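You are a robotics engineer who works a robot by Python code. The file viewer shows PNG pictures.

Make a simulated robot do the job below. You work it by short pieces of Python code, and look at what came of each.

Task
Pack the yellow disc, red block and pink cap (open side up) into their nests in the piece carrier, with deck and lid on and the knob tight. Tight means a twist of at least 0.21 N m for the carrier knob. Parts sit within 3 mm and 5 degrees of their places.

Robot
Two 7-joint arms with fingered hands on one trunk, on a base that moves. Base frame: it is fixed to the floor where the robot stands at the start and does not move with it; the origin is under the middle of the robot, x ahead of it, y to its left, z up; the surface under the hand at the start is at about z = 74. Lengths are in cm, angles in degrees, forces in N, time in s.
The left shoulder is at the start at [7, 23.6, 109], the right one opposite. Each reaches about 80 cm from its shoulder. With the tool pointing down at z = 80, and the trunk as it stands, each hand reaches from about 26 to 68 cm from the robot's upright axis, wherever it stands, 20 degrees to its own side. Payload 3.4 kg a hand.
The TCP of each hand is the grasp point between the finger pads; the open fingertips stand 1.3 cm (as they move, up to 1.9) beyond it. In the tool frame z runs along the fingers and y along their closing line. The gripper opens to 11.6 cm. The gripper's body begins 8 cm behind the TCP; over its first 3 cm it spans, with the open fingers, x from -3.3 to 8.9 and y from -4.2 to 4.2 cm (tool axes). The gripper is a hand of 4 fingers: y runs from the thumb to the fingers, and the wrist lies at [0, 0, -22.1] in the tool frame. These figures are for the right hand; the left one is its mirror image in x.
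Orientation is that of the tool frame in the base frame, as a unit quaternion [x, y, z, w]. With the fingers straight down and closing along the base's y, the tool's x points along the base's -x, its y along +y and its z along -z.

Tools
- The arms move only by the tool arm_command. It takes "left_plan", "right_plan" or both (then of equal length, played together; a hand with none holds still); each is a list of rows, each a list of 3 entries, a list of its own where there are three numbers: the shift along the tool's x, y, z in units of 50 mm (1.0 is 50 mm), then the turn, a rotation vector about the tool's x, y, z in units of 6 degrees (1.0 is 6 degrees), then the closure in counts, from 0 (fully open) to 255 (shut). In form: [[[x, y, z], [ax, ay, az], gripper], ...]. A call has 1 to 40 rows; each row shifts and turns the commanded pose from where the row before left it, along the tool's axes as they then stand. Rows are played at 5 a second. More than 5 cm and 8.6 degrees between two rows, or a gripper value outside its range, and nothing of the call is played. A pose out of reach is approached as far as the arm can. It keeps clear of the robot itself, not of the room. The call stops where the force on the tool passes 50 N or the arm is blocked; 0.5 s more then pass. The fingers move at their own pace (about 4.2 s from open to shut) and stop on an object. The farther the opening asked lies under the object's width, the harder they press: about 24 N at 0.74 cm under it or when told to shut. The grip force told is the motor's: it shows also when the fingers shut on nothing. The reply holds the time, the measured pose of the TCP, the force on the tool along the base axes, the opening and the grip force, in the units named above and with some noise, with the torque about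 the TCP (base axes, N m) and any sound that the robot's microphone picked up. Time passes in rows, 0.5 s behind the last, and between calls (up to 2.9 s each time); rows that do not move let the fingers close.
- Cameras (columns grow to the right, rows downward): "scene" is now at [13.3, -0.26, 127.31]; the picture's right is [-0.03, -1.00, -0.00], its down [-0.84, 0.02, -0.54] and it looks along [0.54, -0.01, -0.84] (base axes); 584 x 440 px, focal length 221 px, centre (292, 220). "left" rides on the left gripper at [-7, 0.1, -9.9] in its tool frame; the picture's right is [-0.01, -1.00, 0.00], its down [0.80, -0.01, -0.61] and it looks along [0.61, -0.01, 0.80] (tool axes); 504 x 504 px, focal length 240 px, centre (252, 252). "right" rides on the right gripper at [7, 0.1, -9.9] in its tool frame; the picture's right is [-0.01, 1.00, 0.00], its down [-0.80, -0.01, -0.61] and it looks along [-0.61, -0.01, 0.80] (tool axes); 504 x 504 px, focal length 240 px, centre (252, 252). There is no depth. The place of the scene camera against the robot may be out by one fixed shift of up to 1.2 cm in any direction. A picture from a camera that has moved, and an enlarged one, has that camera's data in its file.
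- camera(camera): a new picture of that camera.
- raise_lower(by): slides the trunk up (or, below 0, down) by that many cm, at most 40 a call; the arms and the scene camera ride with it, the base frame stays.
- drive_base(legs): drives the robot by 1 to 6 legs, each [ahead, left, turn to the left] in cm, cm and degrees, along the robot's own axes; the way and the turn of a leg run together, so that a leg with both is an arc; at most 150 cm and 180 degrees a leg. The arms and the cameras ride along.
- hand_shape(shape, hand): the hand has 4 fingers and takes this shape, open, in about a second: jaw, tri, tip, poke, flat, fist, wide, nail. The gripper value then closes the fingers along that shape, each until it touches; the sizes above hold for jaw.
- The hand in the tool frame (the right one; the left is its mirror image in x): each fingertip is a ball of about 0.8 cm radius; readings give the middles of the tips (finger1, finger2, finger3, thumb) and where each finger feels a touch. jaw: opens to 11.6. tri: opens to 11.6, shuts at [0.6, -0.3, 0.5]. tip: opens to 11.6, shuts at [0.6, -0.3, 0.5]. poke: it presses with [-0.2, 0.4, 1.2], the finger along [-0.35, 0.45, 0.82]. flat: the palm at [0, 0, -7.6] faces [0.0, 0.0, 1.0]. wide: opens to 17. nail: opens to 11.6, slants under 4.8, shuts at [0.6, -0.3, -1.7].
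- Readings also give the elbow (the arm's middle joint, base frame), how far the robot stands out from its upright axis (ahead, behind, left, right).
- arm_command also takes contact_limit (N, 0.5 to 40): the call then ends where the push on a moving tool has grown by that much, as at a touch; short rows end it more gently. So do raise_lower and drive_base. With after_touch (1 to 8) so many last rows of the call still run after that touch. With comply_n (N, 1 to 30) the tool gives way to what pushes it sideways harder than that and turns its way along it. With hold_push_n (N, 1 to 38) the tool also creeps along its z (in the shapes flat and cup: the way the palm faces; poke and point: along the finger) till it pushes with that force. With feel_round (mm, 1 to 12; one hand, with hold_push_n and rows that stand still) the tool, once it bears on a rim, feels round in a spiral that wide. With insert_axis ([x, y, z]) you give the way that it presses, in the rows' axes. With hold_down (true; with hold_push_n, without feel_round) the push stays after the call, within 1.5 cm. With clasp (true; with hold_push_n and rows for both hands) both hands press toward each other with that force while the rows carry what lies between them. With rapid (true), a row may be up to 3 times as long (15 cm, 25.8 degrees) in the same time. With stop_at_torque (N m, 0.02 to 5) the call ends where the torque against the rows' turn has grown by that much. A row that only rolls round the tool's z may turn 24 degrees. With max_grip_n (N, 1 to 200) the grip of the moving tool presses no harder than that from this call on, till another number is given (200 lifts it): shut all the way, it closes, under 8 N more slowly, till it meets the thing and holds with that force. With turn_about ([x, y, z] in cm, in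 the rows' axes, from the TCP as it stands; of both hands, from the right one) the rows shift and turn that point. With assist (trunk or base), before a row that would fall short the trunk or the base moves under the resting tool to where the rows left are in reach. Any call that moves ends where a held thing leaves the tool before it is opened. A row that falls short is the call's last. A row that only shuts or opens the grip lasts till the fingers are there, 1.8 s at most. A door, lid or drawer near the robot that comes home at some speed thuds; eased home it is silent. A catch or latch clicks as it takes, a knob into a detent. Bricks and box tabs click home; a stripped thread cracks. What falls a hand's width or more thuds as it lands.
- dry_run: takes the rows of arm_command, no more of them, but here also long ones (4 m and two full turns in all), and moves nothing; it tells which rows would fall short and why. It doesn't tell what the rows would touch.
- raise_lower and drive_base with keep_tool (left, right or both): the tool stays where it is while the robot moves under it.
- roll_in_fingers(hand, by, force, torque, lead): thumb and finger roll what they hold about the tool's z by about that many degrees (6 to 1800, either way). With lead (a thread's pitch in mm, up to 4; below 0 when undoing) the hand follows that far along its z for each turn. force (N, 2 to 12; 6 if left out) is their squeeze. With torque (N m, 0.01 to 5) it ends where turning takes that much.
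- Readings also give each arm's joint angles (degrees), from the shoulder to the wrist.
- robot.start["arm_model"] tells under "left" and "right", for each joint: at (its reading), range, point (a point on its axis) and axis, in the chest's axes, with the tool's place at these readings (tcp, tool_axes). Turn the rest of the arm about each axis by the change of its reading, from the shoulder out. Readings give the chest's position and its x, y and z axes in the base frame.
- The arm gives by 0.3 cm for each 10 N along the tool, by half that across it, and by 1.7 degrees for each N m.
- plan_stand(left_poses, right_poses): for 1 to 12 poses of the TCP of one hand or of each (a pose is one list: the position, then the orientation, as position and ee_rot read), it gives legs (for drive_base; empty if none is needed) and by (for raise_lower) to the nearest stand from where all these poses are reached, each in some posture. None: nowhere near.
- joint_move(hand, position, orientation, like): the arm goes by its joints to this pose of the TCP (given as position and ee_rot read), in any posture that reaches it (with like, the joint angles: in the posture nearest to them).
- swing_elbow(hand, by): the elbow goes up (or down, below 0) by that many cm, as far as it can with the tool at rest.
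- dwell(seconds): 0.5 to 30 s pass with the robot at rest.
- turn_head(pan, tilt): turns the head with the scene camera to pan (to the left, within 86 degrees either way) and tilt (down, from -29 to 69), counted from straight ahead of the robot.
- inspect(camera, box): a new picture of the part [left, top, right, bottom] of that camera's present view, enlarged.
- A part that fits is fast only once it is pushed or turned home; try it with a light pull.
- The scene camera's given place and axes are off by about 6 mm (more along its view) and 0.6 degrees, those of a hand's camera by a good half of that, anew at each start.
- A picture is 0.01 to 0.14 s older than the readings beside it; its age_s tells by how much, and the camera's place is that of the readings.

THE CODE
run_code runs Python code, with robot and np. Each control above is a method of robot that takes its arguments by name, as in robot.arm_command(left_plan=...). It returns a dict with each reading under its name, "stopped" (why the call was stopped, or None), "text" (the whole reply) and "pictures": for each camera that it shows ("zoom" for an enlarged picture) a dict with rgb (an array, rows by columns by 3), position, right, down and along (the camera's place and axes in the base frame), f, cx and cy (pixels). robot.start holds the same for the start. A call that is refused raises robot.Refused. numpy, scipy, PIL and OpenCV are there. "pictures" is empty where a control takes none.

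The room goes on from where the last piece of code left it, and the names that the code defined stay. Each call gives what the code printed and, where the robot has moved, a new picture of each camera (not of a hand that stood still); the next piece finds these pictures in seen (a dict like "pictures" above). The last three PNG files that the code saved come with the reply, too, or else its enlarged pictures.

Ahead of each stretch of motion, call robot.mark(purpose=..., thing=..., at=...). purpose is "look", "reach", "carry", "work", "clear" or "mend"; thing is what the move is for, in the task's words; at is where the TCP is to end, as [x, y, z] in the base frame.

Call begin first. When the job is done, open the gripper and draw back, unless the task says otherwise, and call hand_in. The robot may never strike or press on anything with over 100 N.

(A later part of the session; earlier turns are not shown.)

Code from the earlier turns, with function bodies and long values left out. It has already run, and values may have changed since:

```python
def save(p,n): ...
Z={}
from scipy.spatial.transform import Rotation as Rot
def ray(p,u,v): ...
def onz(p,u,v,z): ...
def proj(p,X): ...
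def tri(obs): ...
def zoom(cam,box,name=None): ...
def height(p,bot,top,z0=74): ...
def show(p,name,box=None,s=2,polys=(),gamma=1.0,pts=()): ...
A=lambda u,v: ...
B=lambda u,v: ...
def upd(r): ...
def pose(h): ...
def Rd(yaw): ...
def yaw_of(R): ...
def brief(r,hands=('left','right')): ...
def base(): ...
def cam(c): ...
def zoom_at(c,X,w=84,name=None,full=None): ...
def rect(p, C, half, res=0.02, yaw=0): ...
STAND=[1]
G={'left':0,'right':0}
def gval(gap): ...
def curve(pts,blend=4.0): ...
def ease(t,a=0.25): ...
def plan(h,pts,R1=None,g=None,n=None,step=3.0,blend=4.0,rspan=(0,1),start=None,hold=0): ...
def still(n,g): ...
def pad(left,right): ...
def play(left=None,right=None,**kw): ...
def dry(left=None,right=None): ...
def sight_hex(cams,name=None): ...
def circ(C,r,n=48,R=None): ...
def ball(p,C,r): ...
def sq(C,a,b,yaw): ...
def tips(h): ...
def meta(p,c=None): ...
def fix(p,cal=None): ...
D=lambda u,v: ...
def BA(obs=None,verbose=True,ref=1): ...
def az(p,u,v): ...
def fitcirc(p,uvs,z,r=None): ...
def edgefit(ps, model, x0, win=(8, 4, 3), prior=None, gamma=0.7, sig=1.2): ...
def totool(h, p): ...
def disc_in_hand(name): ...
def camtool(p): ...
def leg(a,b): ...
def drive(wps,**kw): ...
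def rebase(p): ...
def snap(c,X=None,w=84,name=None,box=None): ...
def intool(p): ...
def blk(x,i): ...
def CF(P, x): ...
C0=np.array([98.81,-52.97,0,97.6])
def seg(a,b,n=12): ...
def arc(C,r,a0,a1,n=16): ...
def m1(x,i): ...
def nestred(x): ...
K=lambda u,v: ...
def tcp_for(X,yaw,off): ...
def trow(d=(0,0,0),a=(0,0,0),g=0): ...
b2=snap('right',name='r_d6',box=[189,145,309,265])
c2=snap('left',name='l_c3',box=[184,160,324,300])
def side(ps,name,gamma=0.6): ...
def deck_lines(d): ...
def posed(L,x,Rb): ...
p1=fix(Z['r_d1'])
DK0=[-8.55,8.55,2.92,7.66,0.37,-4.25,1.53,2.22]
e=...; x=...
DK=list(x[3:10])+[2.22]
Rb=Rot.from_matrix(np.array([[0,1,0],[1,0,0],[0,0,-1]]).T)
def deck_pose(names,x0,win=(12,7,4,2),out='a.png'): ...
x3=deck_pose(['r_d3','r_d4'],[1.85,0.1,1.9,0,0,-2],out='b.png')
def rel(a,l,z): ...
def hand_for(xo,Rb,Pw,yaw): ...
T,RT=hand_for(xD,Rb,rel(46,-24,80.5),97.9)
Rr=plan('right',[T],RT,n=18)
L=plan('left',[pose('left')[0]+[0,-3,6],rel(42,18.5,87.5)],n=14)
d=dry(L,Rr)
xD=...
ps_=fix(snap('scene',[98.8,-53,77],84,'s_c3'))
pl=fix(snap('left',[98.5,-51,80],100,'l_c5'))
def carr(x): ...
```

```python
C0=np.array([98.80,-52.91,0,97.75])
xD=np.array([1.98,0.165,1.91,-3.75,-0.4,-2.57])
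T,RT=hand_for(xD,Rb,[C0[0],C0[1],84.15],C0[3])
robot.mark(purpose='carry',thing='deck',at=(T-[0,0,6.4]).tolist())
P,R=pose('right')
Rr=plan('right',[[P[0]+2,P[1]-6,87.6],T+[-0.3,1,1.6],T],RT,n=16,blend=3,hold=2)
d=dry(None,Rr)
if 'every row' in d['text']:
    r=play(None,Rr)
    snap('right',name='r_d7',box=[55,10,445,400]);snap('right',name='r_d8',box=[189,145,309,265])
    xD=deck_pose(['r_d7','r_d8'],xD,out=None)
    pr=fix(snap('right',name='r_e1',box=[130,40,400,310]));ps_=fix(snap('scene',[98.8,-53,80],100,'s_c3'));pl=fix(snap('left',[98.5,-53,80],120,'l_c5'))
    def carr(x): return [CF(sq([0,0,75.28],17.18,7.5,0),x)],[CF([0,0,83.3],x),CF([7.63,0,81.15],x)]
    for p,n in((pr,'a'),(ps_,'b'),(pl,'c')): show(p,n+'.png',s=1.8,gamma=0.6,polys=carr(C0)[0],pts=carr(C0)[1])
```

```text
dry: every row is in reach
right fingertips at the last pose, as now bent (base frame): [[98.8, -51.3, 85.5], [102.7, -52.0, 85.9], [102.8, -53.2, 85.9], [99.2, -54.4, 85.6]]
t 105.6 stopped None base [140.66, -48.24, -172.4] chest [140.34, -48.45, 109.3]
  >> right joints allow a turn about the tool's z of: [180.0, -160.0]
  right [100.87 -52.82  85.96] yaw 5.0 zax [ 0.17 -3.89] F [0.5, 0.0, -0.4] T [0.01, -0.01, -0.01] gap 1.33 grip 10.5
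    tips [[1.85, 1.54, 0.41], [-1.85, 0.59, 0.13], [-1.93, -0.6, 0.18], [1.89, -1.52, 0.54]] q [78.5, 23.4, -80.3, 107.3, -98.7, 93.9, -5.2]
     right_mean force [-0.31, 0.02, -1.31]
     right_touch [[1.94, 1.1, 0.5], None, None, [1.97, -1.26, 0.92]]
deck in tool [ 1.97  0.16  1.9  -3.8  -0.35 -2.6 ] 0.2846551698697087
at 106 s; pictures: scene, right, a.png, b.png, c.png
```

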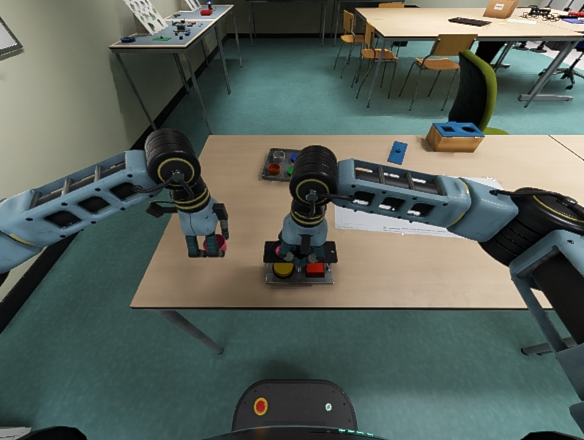

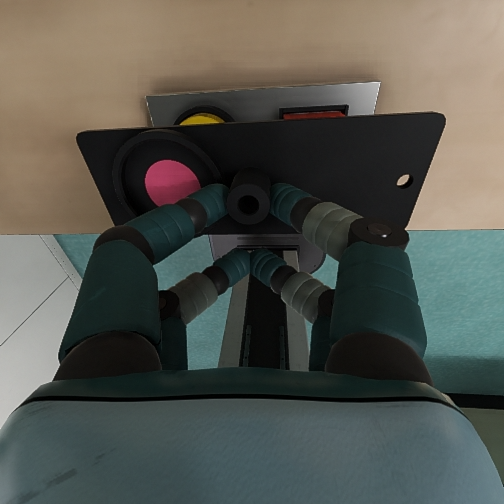

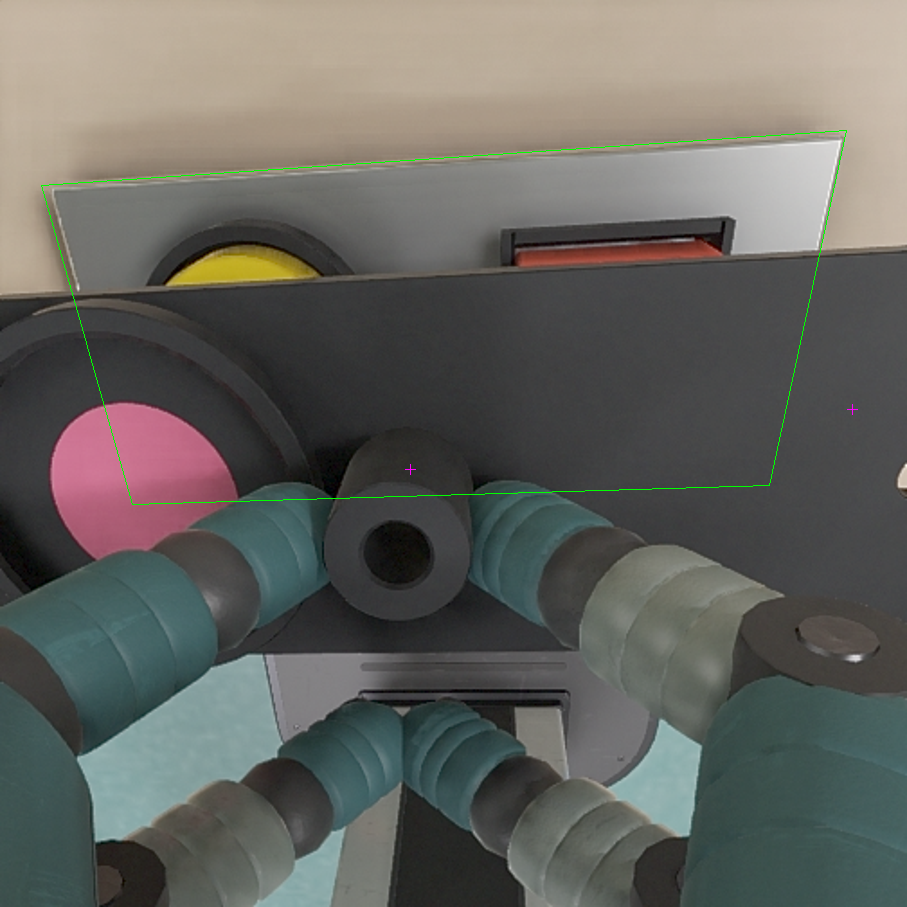

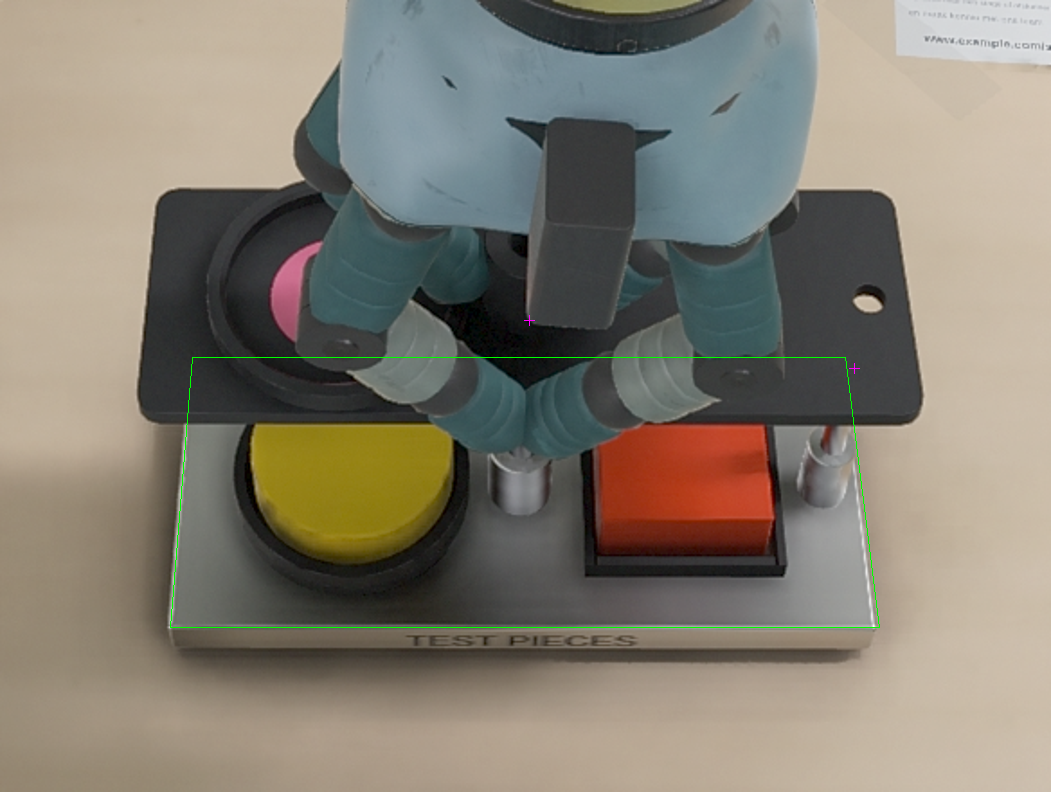

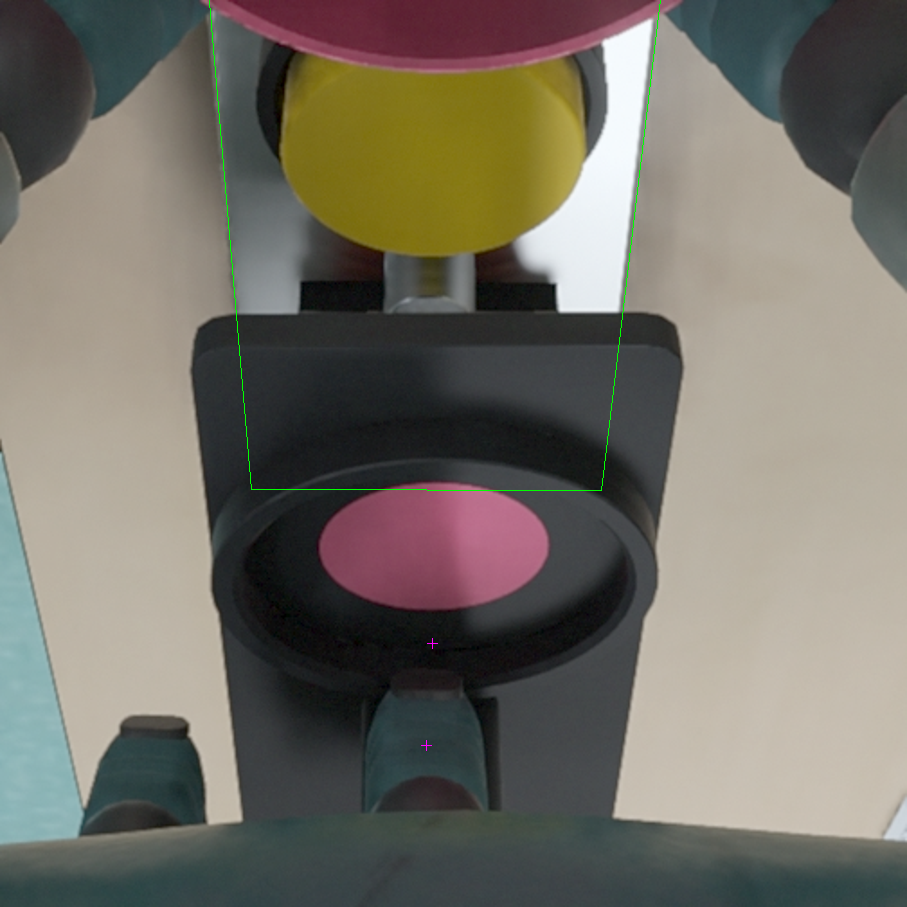

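```python
def obj_world(h,xo,Rb):
    P,R=pose(h); Ro=R*Rot.from_rotvec(np.radians(xo[3:6]))*Rb
    return P+R.apply(xo[:3]),Ro
Pd,Ro=obj_world('right',xD,Rb);print(Pd,Ro.as_euler('xyz',degrees=True))
Q=np.array([onz(pr,*(np.array(uv)/1.8),75.28) for uv in[(49,187),(843,137)]]);print(Q.mean(0)+3.73*np.array([0.991,0.134,0]),np.linalg.norm(Q[0]-Q[1]),np.degrees(np.arctan2(*(Q[1]-Q[0])[1::-1])))
print('scene hole',onz(ps_,869/1.8,297/1.8,Pd[2]),'pin',CF([7.63,0,81.15],C0),'left pink',onz(pl,434.5/1.8,549/1.8,Pd[2]),CF([-4.27,0,0],C0))
P,R=pose('right')
r=play(None,plan('right',[P+[0,0,-2.35]],n=8,hold=1),contact_limit=4)
snap('right',name='r_d7',box=[55,10,445,400]);snap('right',name='r_d8',box=[189,145,309,265])
xD=deck_pose(['r_d7','r_d8'],xD,out=None)
pr=fix(snap('right',name='r_e1',box=[110,40,430,360]));ps_=fix(snap('scene',[98.8,-53,80],100,'s_c3'));pr3=fix(snap('right',name='r_e2',box=[355,130,445,220]))
for p,n in((pr,'a'),(ps_,'b'),(pr3,'c')): show(p,n+'.png',s=1.8,gamma=0.6,polys=carr(C0)[0],pts=carr(C0)[1])
```

```text
[ 98.9  -52.88  83.99] [-0.02  0.04 97.74]
[ 98.84 -52.85  75.28] 16.985202430446535 97.50683950023071
scene hole [ 97.6  -45.4   83.99] pin [ 97.77 -45.35  81.15] left pink [ 99.32 -56.62  83.99] [ 99.38 -57.14   0.  ]
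t 107.6 stopped None base [140.66, -48.24, -172.4] chest [140.34, -48.45, 109.3]
  >> right joints allow a turn about the tool's z of: [180.0, -160.0]
  right [100.84 -52.76  83.63] yaw 5.0 zax [ 0.17 -3.89] F [0.3, -0.4, -1.2] T [0.02, 0.0, -0.03] gap 1.33 grip 10.6
    tips [[1.85, 1.54, 0.41], [-1.85, 0.59, 0.13], [-1.93, -0.6, 0.18], [1.89, -1.52, 0.54]] q [76.4, 23.6, -82.4, 106.9, -101.3, 91.5, -5.7]
     right_touch [[2.07, 1.11, 0.52], None, None, [2.04, -1.29, 0.91]]
deck in tool [ 1.98  0.16  1.9  -3.81 -0.2  -2.66] 0.3925049918771601
at 108 s; pictures: scene, right, a.png, b.png, c.png
```

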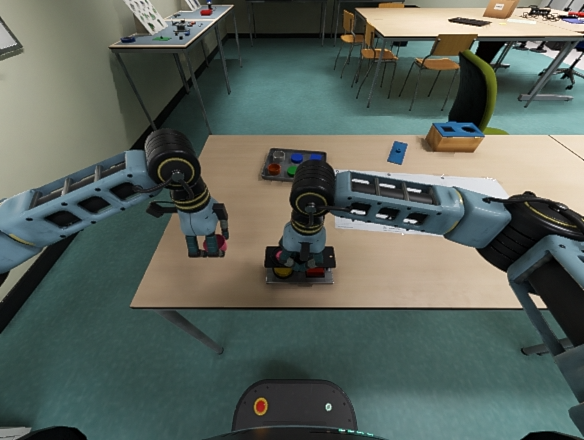

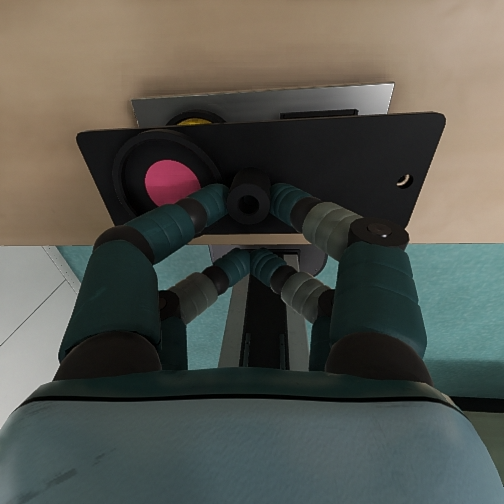

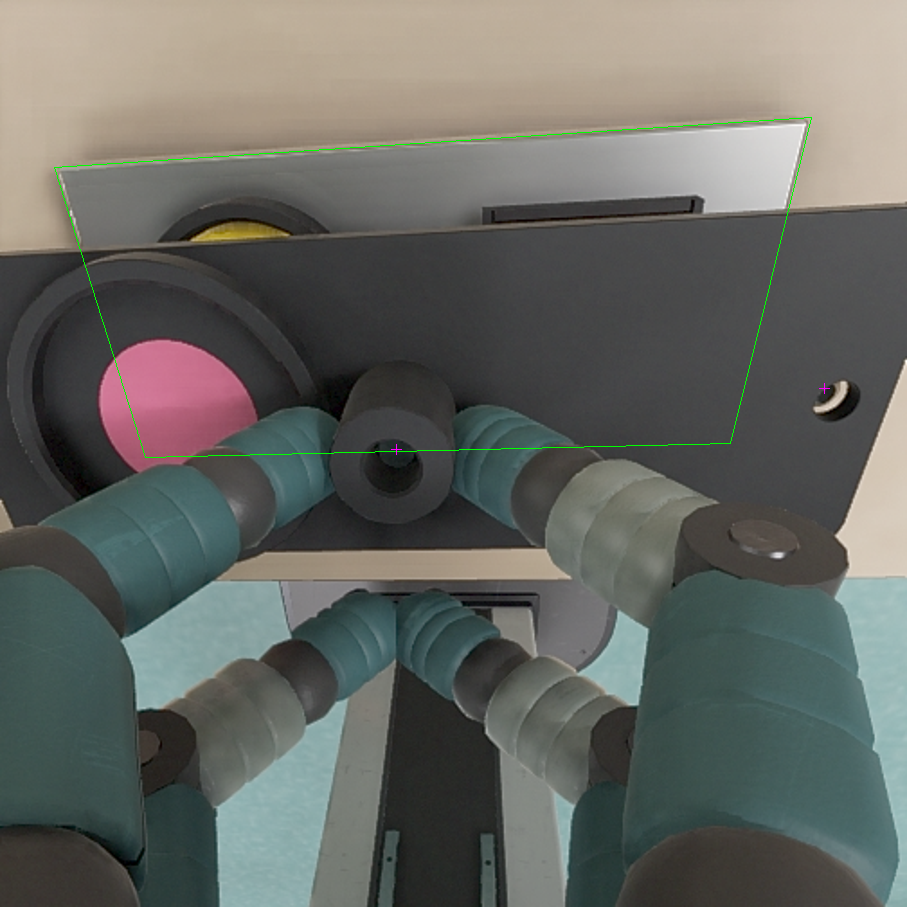

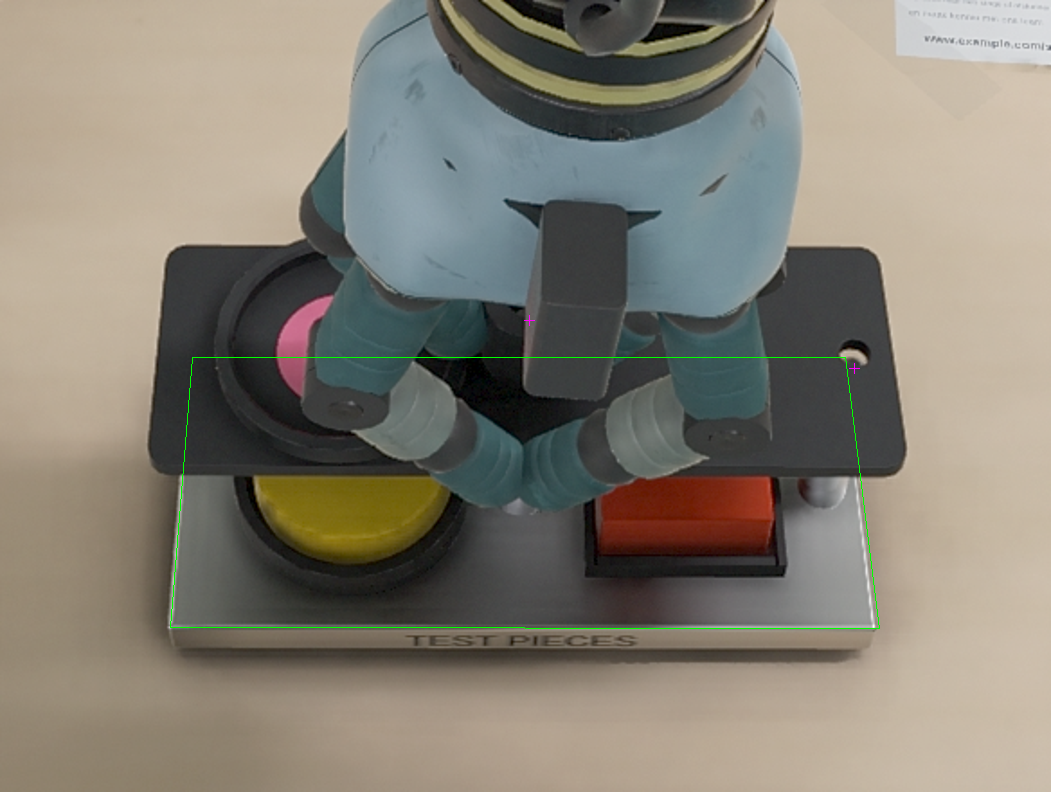

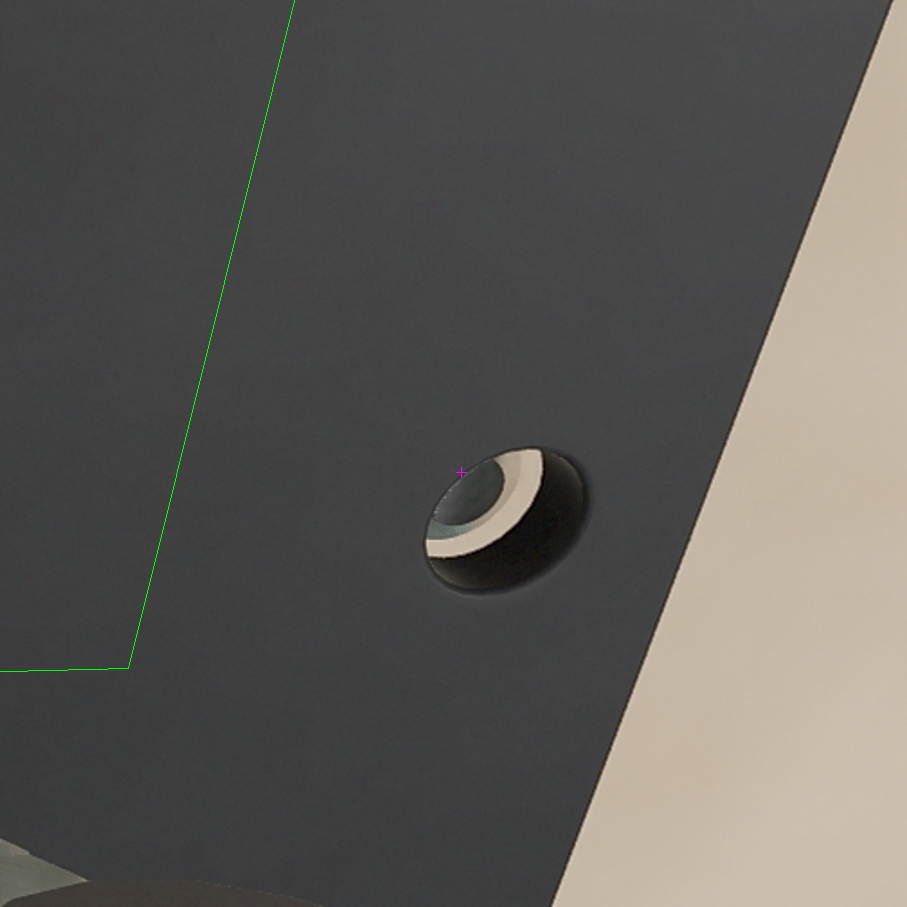

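```python
P,R=pose('right')
r=play(None,plan('right',[[P[0],P[1],80.2]],n=9)+plan('right',[[P[0],P[1],79.3]],n=5,start=(np.array([P[0],P[1],80.2]),R),hold=1),contact_limit=5)
snap('right',name='r_d7',box=[55,10,445,400]);snap('right',name='r_d8',box=[189,145,309,265])
xD=deck_pose(['r_d7','r_d8'],xD,out='a.png');Pd,Ro=obj_world('right',xD,Rb);print(Pd,Ro.as_euler('xyz',degrees=True))
ps_=fix(snap('scene',[98.8,-53,78],100,'s_c3'));pl=fix(snap('left',[98.5,-53,78],120,'l_c5'))
for p,n in((ps_,'b'),(pl,'c')): show(p,n+'.png',s=1.5,gamma=0.6)
show(Z['r_d7'],'a.png',s=1.5,gamma=0.6)
```

```text
t 111.0 stopped stopped in row 15 (right hand): the force on the tool changed by as much as was asked; the commanded pose now lies on the row's line, as far along as the tool got base [140.66, -48.24, -172.4] chest [140.34, -48.46, 109.29]
  >> right joints allow a turn about the tool's z of: [190.0, -160.0]
  >> stopped in row 15 (right hand): the force on the tool changed by as much as was asked; the commanded pose now lies on the row's line, as far along as the tool got
  right [100.85 -52.67  79.83] yaw 5.2 zax [ 0.07 -4.01] F [-0.5, -0.3, -0.6] T [0.0, 0.04, 0.0] gap 1.38 grip 11.8
    tips [[1.85, 1.54, 0.41], [-1.85, 0.59, 0.13], [-1.93, -0.6, 0.18], [1.8, -1.52, 0.38]] q [73.1, 23.8, -85.6, 105.7, -105.5, 87.7, -6.6]
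     right_touch [[2.01, 1.11, 0.5], None, None, [2.05, -1.34, 1.01]]
deck in tool [ 1.99  0.19  1.88 -3.83 -0.1  -2.9 ] 0.3503847761156315
[ 98.78 -52.76  77.87] [ 0.32  0.14 98.12]
at 111 s; pictures: scene, right, b.png, c.png, a.png
```

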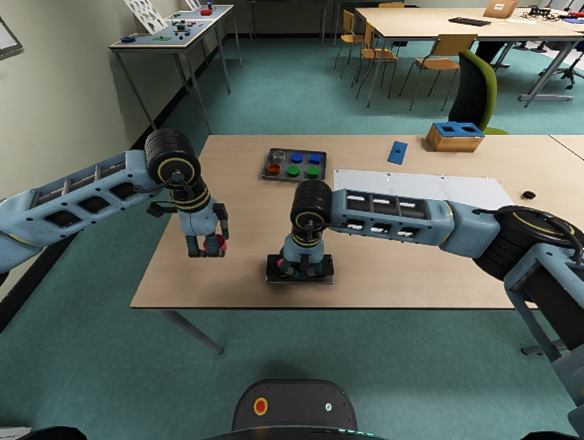

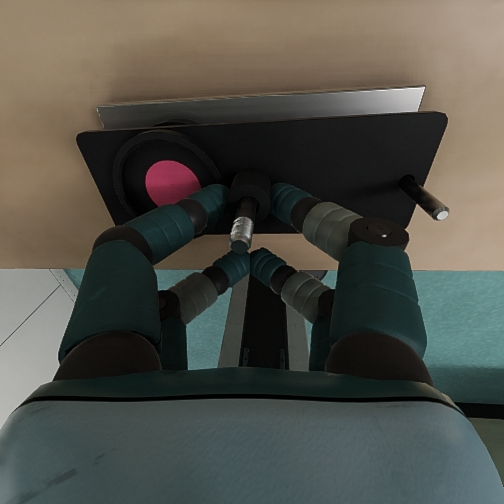

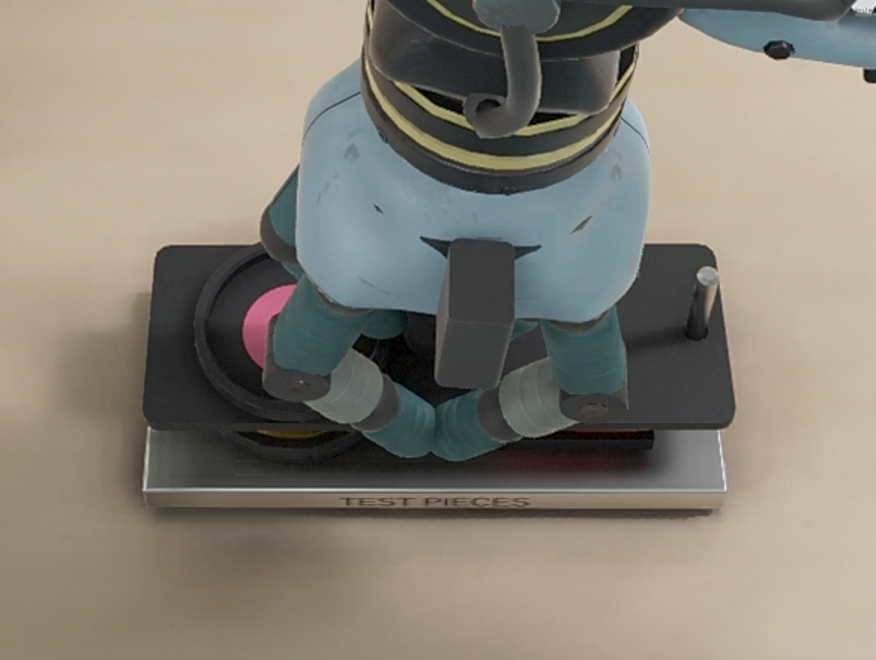

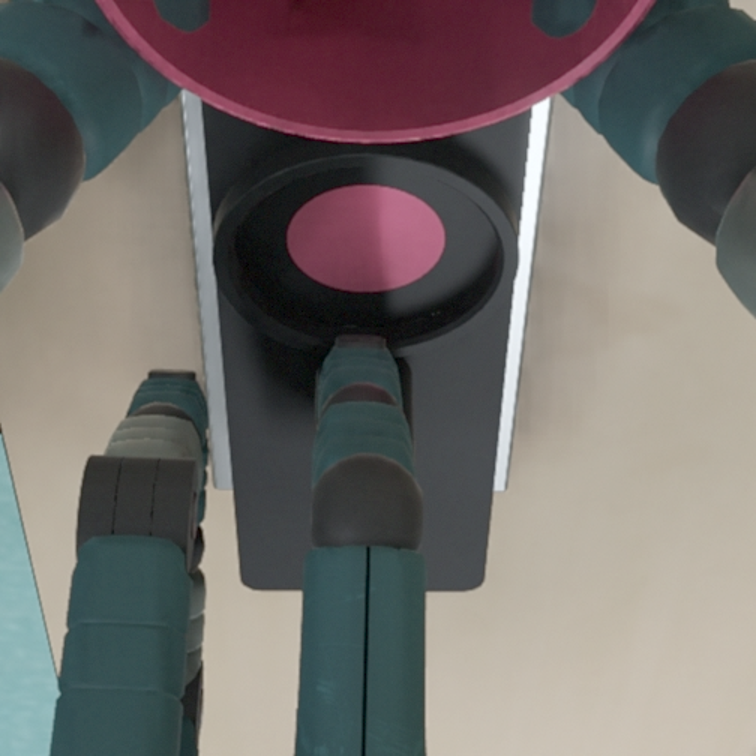

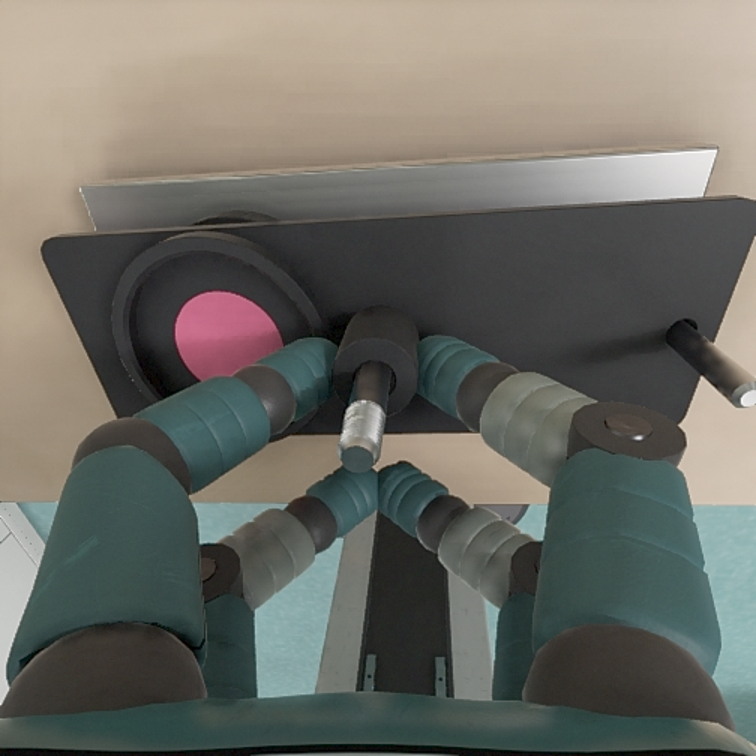

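```python
robot.mark(purpose='clear',thing='deck',at=rel(42,-18.5,88).tolist())
P,R=pose('right')
r=play(None,still(3,gval(3.4))+plan('right',[P+[0,0,0.4]],g=gval(3.4),n=2))
P,R=pose('right')
robot.mark(purpose='carry',thing='pink cap',at=[99.37,-57.1,79.6])
Rr=plan('right',[P+[0,0,7.5],rel(42,-18.5,88)],-82.4,gval(3.4),n=22,blend=2.5,rspan=(0.3,1))
L=still(13,G['left'])+plan('left',[[99.4,-57.4,85.5],[99.37,-57.1,80.7]],-82.3,n=12,blend=3.5,hold=2)
d=dry(L,Rr)
if 'every row' in d['text']:
    r=play(L,Rr)
    pl=fix(snap('left',name='l_n',box=[174,140,334,300]));pl2=fix(snap('left',name='l_n2',box=[120,110,400,390]));pr=fix(snap('right',[99.3,-56.5,79],84,'r_n'))
    for p,n in((pl,'a'),(pl2,'b'),(pr,'c')): show(p,n+'.png',s=1.8,gamma=0.5,polys=[CF(circ([-4.27,0,78.45],r_),C0) for r_ in(2.62,2.95)],pts=carr(C0)[1])
```

```text
t 113.3 stopped None base [140.66, -48.24, -172.4] chest [140.35, -48.45, 109.3]
  >> right joints allow a turn about the tool's z of: [190.0, -160.0]
  right [100.8  -52.88  80.22] yaw 5.2 zax [ 0.07 -4.01] F [0.8, 0.9, 0.6] T [-0.01, 0.01, -0.02] gap 3.5 grip 0.0
    tips [[1.93, 2.55, 0.61], [-1.9, 2.53, 0.51], [-1.86, -2.56, 0.38], [1.76, -2.56, 0.49]] q [73.4, 23.6, -85.3, 105.6, -105.1, 88.0, -6.5]
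dry: every row is in reach
left fingertips at the last pose, as now bent (base frame): [[101.9, -58.8, 80.3], [101.3, -55.0, 80.3], [96.9, -55.6, 80.3], [97.4, -59.4, 80.3]]
right fingertips at the last pose, as now bent (base frame): [[98.8, -33.1, 87.4], [99.3, -36.8, 87.4], [94.4, -37.5, 87.5], [93.9, -33.8, 87.4]]
t 119.4 stopped None base [140.66, -48.24, -172.4] chest [140.39, -48.21, 109.27]
  >> left joints allow a turn about the tool's z of: [250.0, -100.0]
  >> right joints allow a turn about the tool's z of: [110.0, -230.0]
  left [ 99.4  -57.31  80.68] yaw -82.3 zax [-0.17  0.15] F [-1.0, 0.1, -0.1] T [0.02, -0.01, -0.04] gap 3.2 grip 11.3
    tips [[-1.89, 2.31, 0.38], [1.91, 2.16, 0.34], [1.89, -2.18, 0.44], [-1.93, -2.32, 0.43]] q [69.9, 24.2, -79.6, 102.8, -107.8, 95.6, 76.2]
     left_mean force [0.09, 0.0, -0.13]
     left_touch [[-1.48, 1.83, 0.43], [1.59, 1.85, 0.39], [1.5, -1.81, 0.44], [-1.56, -1.8, 0.38]]
  right [ 96.47 -35.38  87.81] yaw -82.5 zax [-0.15 -0.17] F [-0.3, -0.1, 1.1] T [0.04, -0.04, 0.02] gap 3.5 grip 0.1
    tips [[1.93, 2.55, 0.61], [-1.9, 2.53, 0.51], [-1.86, -2.56, 0.38], [1.76, -2.56, 0.49]] q [75.6, 53.3, -72.4, 117.4, -95.2, 98.9, 62.3]
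     right_mean force [-0.12, 0.04, 0.06]
at 119 s; pictures: scene, right, left, a.png, b.png, c.png
```

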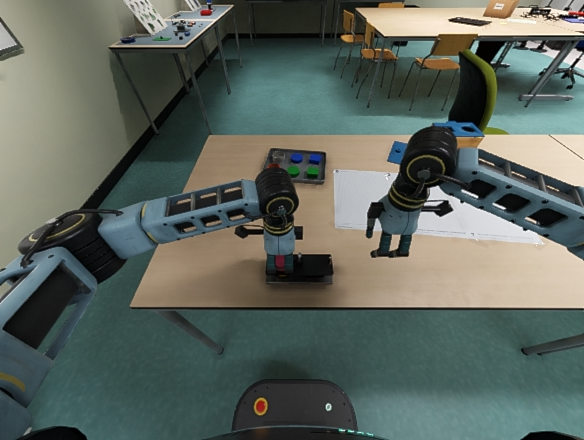

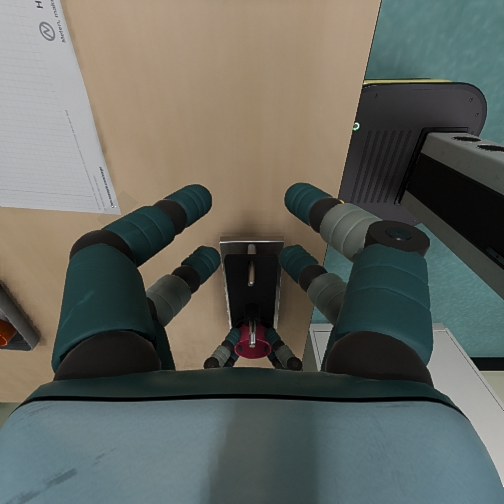

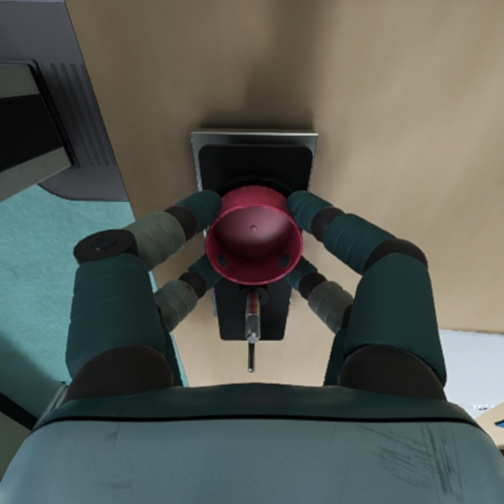

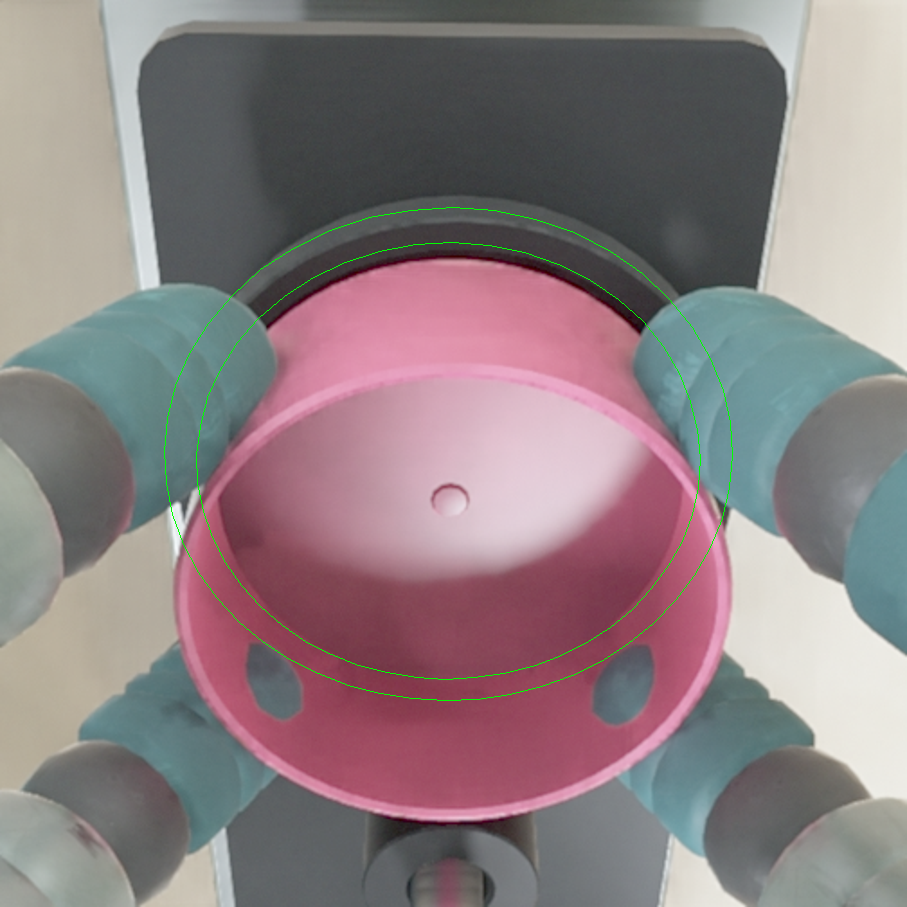

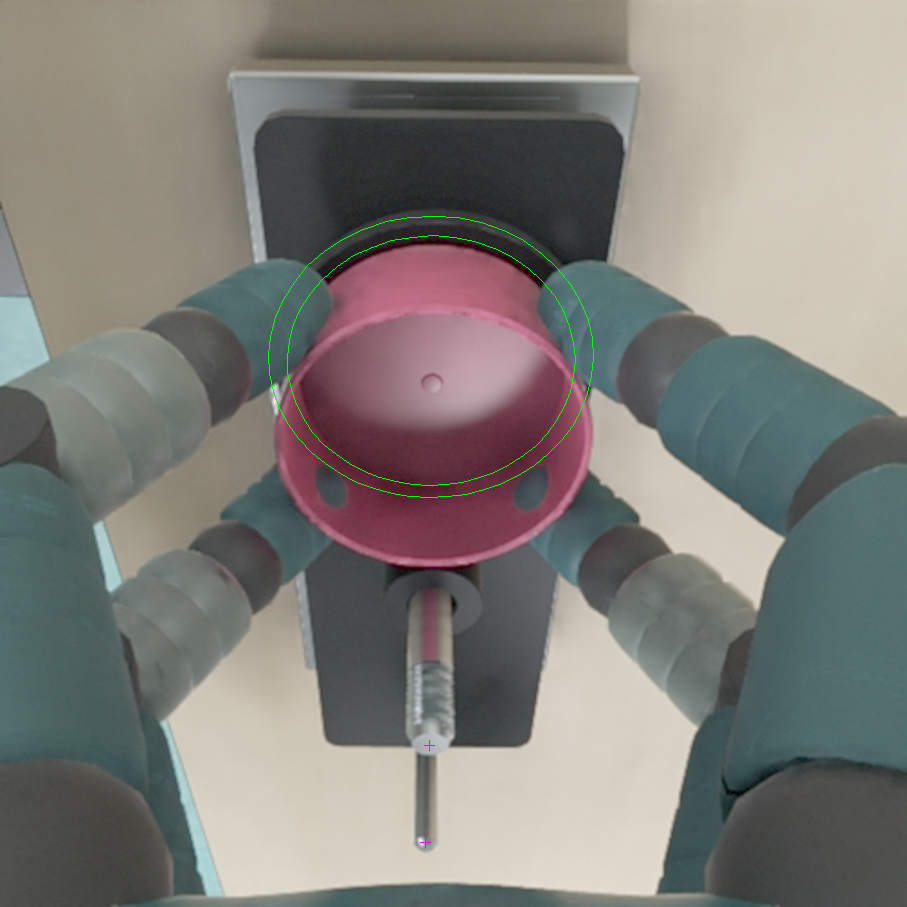

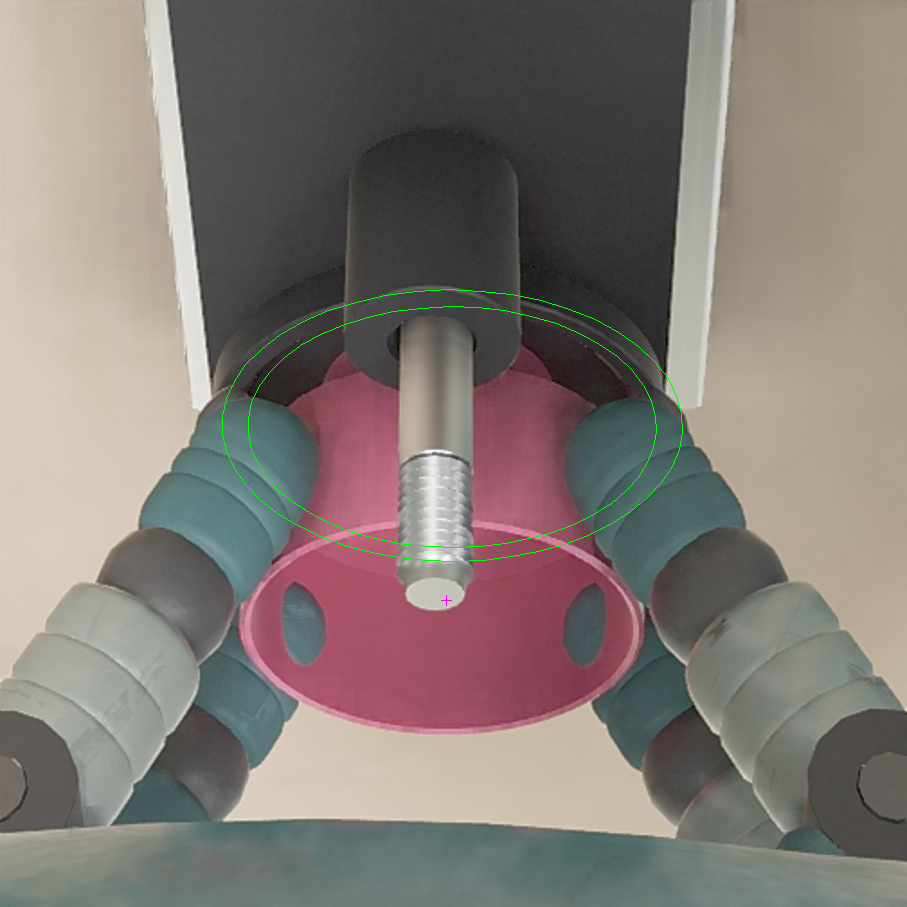

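```python
P,R=pose('left')
U=lambda L:[np.array(uv)/1.8 for uv in L]
for z in(81.0,81.1,81.2): print('rim',fitcirc(pl,U([(174,595),(733,597),(452,364),(451,822)]),z),'bottom',fitcirc(pl,U([(452,258),(300,308),(604,305)]),z-2.07))
for z in(78.35,78.45):
    print('ring',fitcirc(pl,U([(457,220),(300,263),(615,262),(728,520)]),z),fitcirc(pl,U([(457,220),(300,263),(615,262),(728,520)]),z,2.93))
print('deck end',[onz(pl,*uv,77.85) for uv in U([(139,90),(787,97),(460,38)])])
print('rim by two cams',tri([(pl,451/1.8,822/1.8),(pr,443/1.8,518/1.8)]),tri([(pl,452/1.8,364/1.8),(pr,440/1.8,734/1.8)]))
print(P)
```

```text
rim (array([ 99.37, -57.27,  81.  ]), np.float64(2.495278755371539), np.float64(0.02234638651854759)) bottom (array([ 99.39, -57.47,  78.93]), np.float64(2.3418977735196913), np.float64(4.4853010194856324e-14))
rim (array([ 99.38, -57.34,  81.1 ]), np.float64(2.469509233281188), np.float64(0.022115608383611818)) bottom (array([ 99.4 , -57.53,  79.03]), np.float64(2.321971920931127), np.float64(4.574118861455645e-14))
rim (array([ 99.39, -57.42,  81.2 ]), np.float64(2.4437397111914296), np.float64(0.021884830258163568)) bottom (array([ 99.41, -57.59,  79.13]), np.float64(2.3020460683425723), np.float64(5.1514348342607263e-14))
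ring (array([ 99.27, -57.  ,  78.35]), np.float64(2.945625630088304), np.float64(0.0035352913261492702)) (array([ 99.26, -57.02,  78.35]), np.float64(1.0), np.float64(0.00730616405115736))
ring (array([ 99.28, -57.06,  78.45]), np.float64(2.921741653235338), np.float64(0.0035066261691847345)) (array([ 99.29, -57.06,  78.45]), np.float64(1.0), np.float64(0.005227047648311167))
deck end [array([102.73, -60.51,  77.85]), array([ 96.87, -61.31,  77.85]), array([ 99.9 , -61.38,  77.85])]
rim by two cams (array([ 99.01, -54.88,  81.1 ]), array([0.02, 0.02])) (array([ 99.65, -59.78,  81.02]), array([0.11, 0.11]))
[ 99.4  -57.34  80.7 ]
at 119 s; pictures: none, as the robot has not moved
```

```python
d=np.array([-0.10,0.27,-0.2])
r=play(left=plan('left',[P+d],n=3)+plan('left',[P+d+[0,0,-1.25]],n=6,start=(P+d,R),hold=1),contact_limit=5,comply_n=2.5)
if pose('left')[0][2]<79.9:
    robot.mark(purpose='clear',thing='pink cap',at=rel(42,18.5,88).tolist())
    r=play(left=still(4,gval(4.6)))
pl=fix(snap('left',name='l_n',box=[174,140,334,300]));pr=fix(snap('right',[99.3,-56.5,79],84,'r_n'))
for p,n in((pl,'a'),(pr,'c')): show(p,n+'.png',s=1.8,gamma=0.5)
```

```text
t 121.5 stopped stopped in row 8 (left hand): the force on the tool changed by as much as was asked; the commanded pose now lies on the row's line, as far along as the tool got base [140.66, -48.24, -172.4] chest [140.4, -48.18, 109.26]
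  >> left joints allow a turn about the tool's z of: [250.0, -110.0]
  >> stopped in row 8 (left hand): the force on the tool changed by as much as was asked; the commanded pose now lies on the row's line, as far along as the tool got
  left [ 99.15 -57.09  79.99] yaw -82.3 zax [-0.17  0.15] F [-0.4, 1.0, 1.9] T [0.02, -0.01, 0.03] gap 3.16 grip 10.4
    tips [[-1.89, 2.31, 0.38], [1.91, 2.3, 0.41], [1.89, -2.18, 0.44], [-1.93, -2.32, 0.43]] q [69.3, 23.8, -80.1, 101.9, -108.5, 94.8, 75.8]
     left_touch [[-1.5, 1.79, 0.45], [1.57, 1.88, 0.47], [1.47, -1.81, 0.5], [-1.61, -1.78, 0.4]]
at 121 s; pictures: scene, left, r_n.png, a.png, c.png
```

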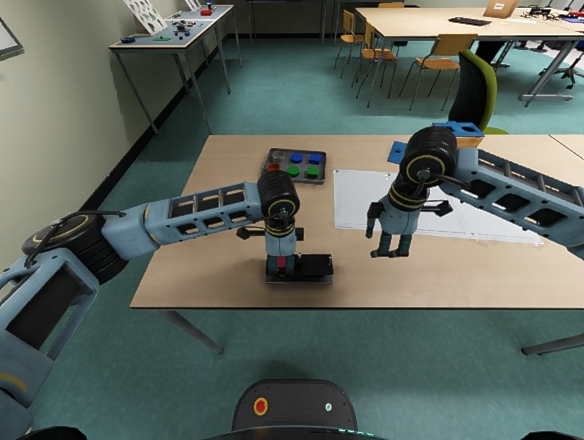

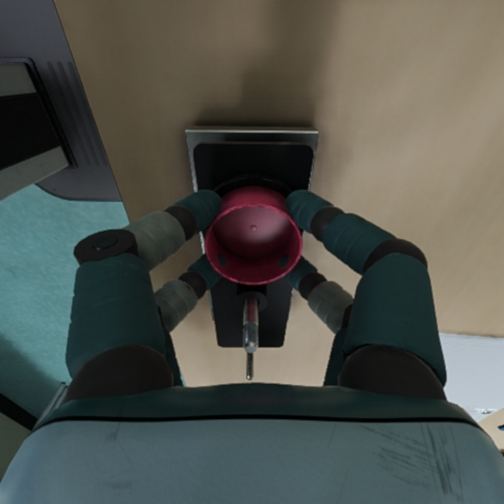

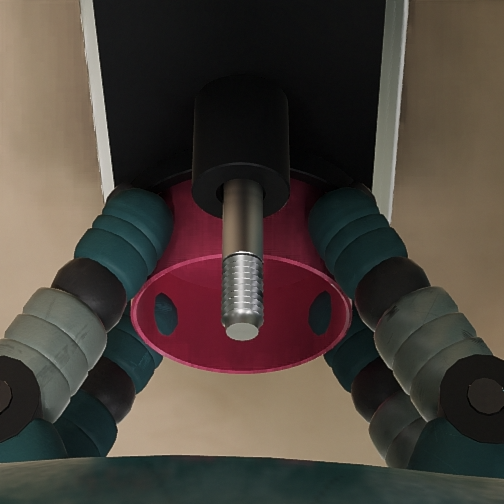

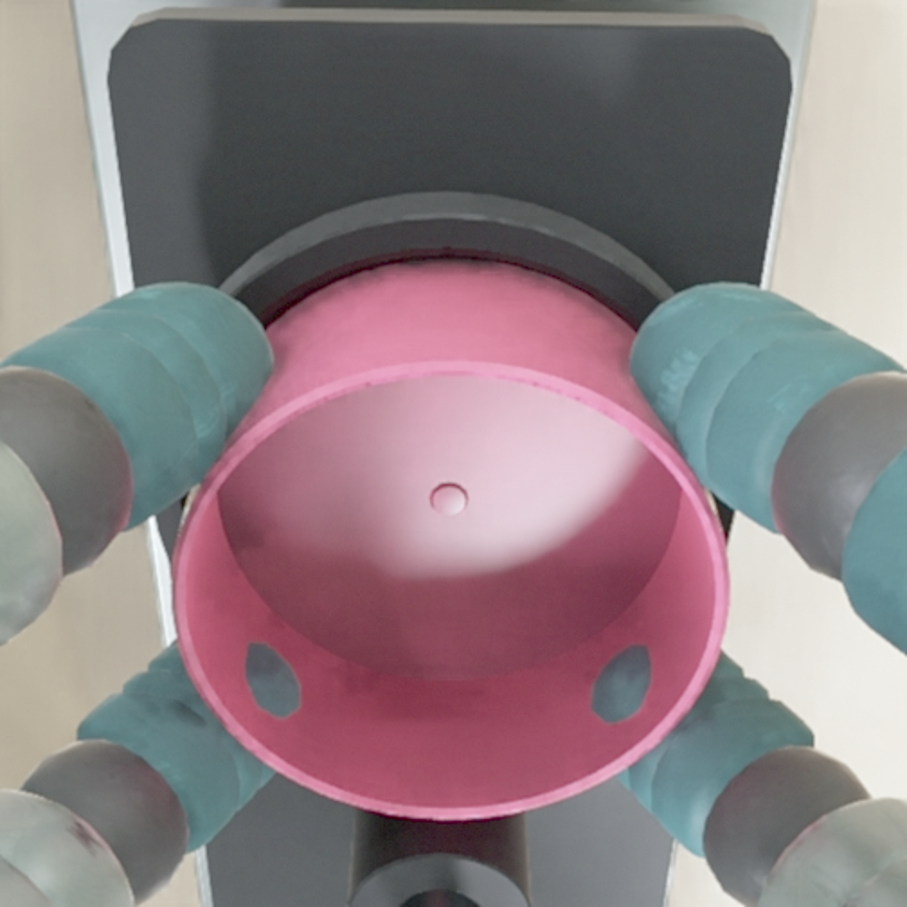

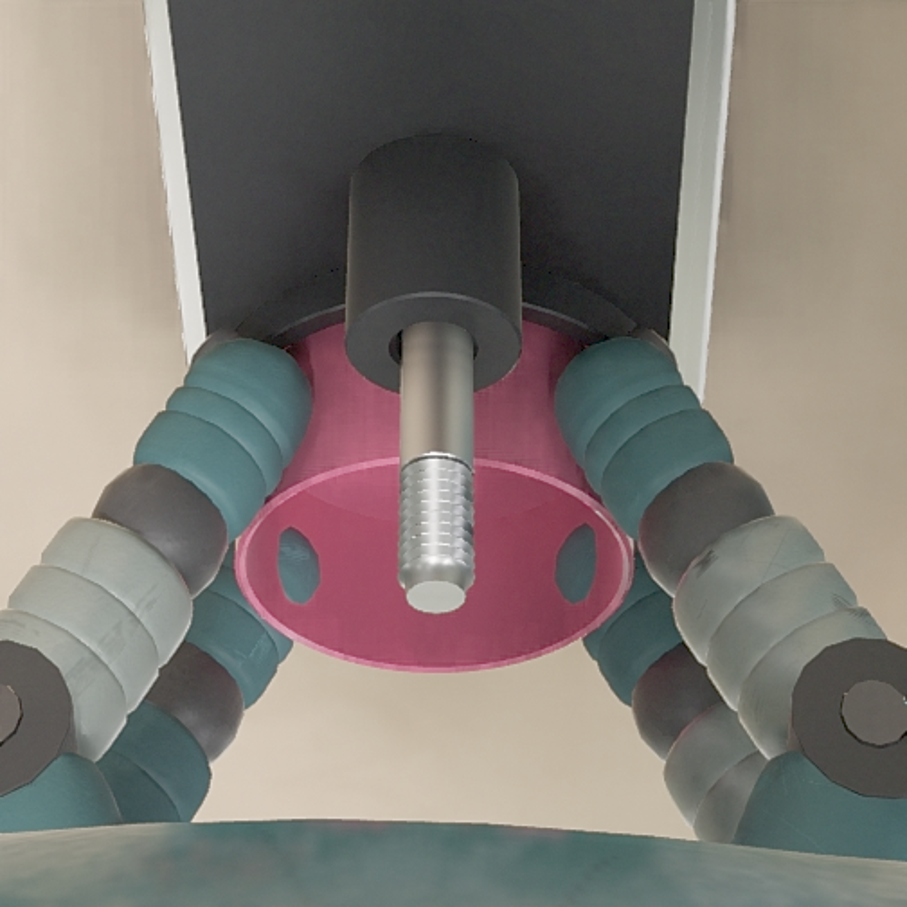

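```python
robot.mark(purpose='clear',thing='pink cap',at=rel(42,18.5,88).tolist())
r=play(left=still(4,gval(4.6)))
pl=fix(snap('left',name='l_n',box=[174,140,334,300]));pr=fix(snap('right',[99.3,-56.5,79],84,'r_n'))
for p,n in((pl,'a'),(pr,'c')): show(p,n+'.png',s=1.8,gamma=0.5)
```

```text
t 123.0 stopped None base [140.66, -48.24, -172.4] chest [140.39, -48.2, 109.27]
  >> left joints allow a turn about the tool's z of: [250.0, -110.0]
  left [ 99.15 -57.07  79.99] yaw -82.3 zax [-0.09  0.08] F [0.4, 0.8, -0.3] T [0.0, -0.01, 0.02] gap 4.72 grip 0.0
    tips [[-1.95, 3.11, 0.36], [1.87, 3.06, 0.47], [1.95, -3.14, 0.4], [-1.83, -3.12, 0.42]] q [69.4, 23.6, -80.1, 101.8, -108.5, 94.8, 75.9]
     left_mean force [-0.07, 0.02, 0.63]
at 123 s; pictures: scene, left, r_n.png, a.png, c.png
```

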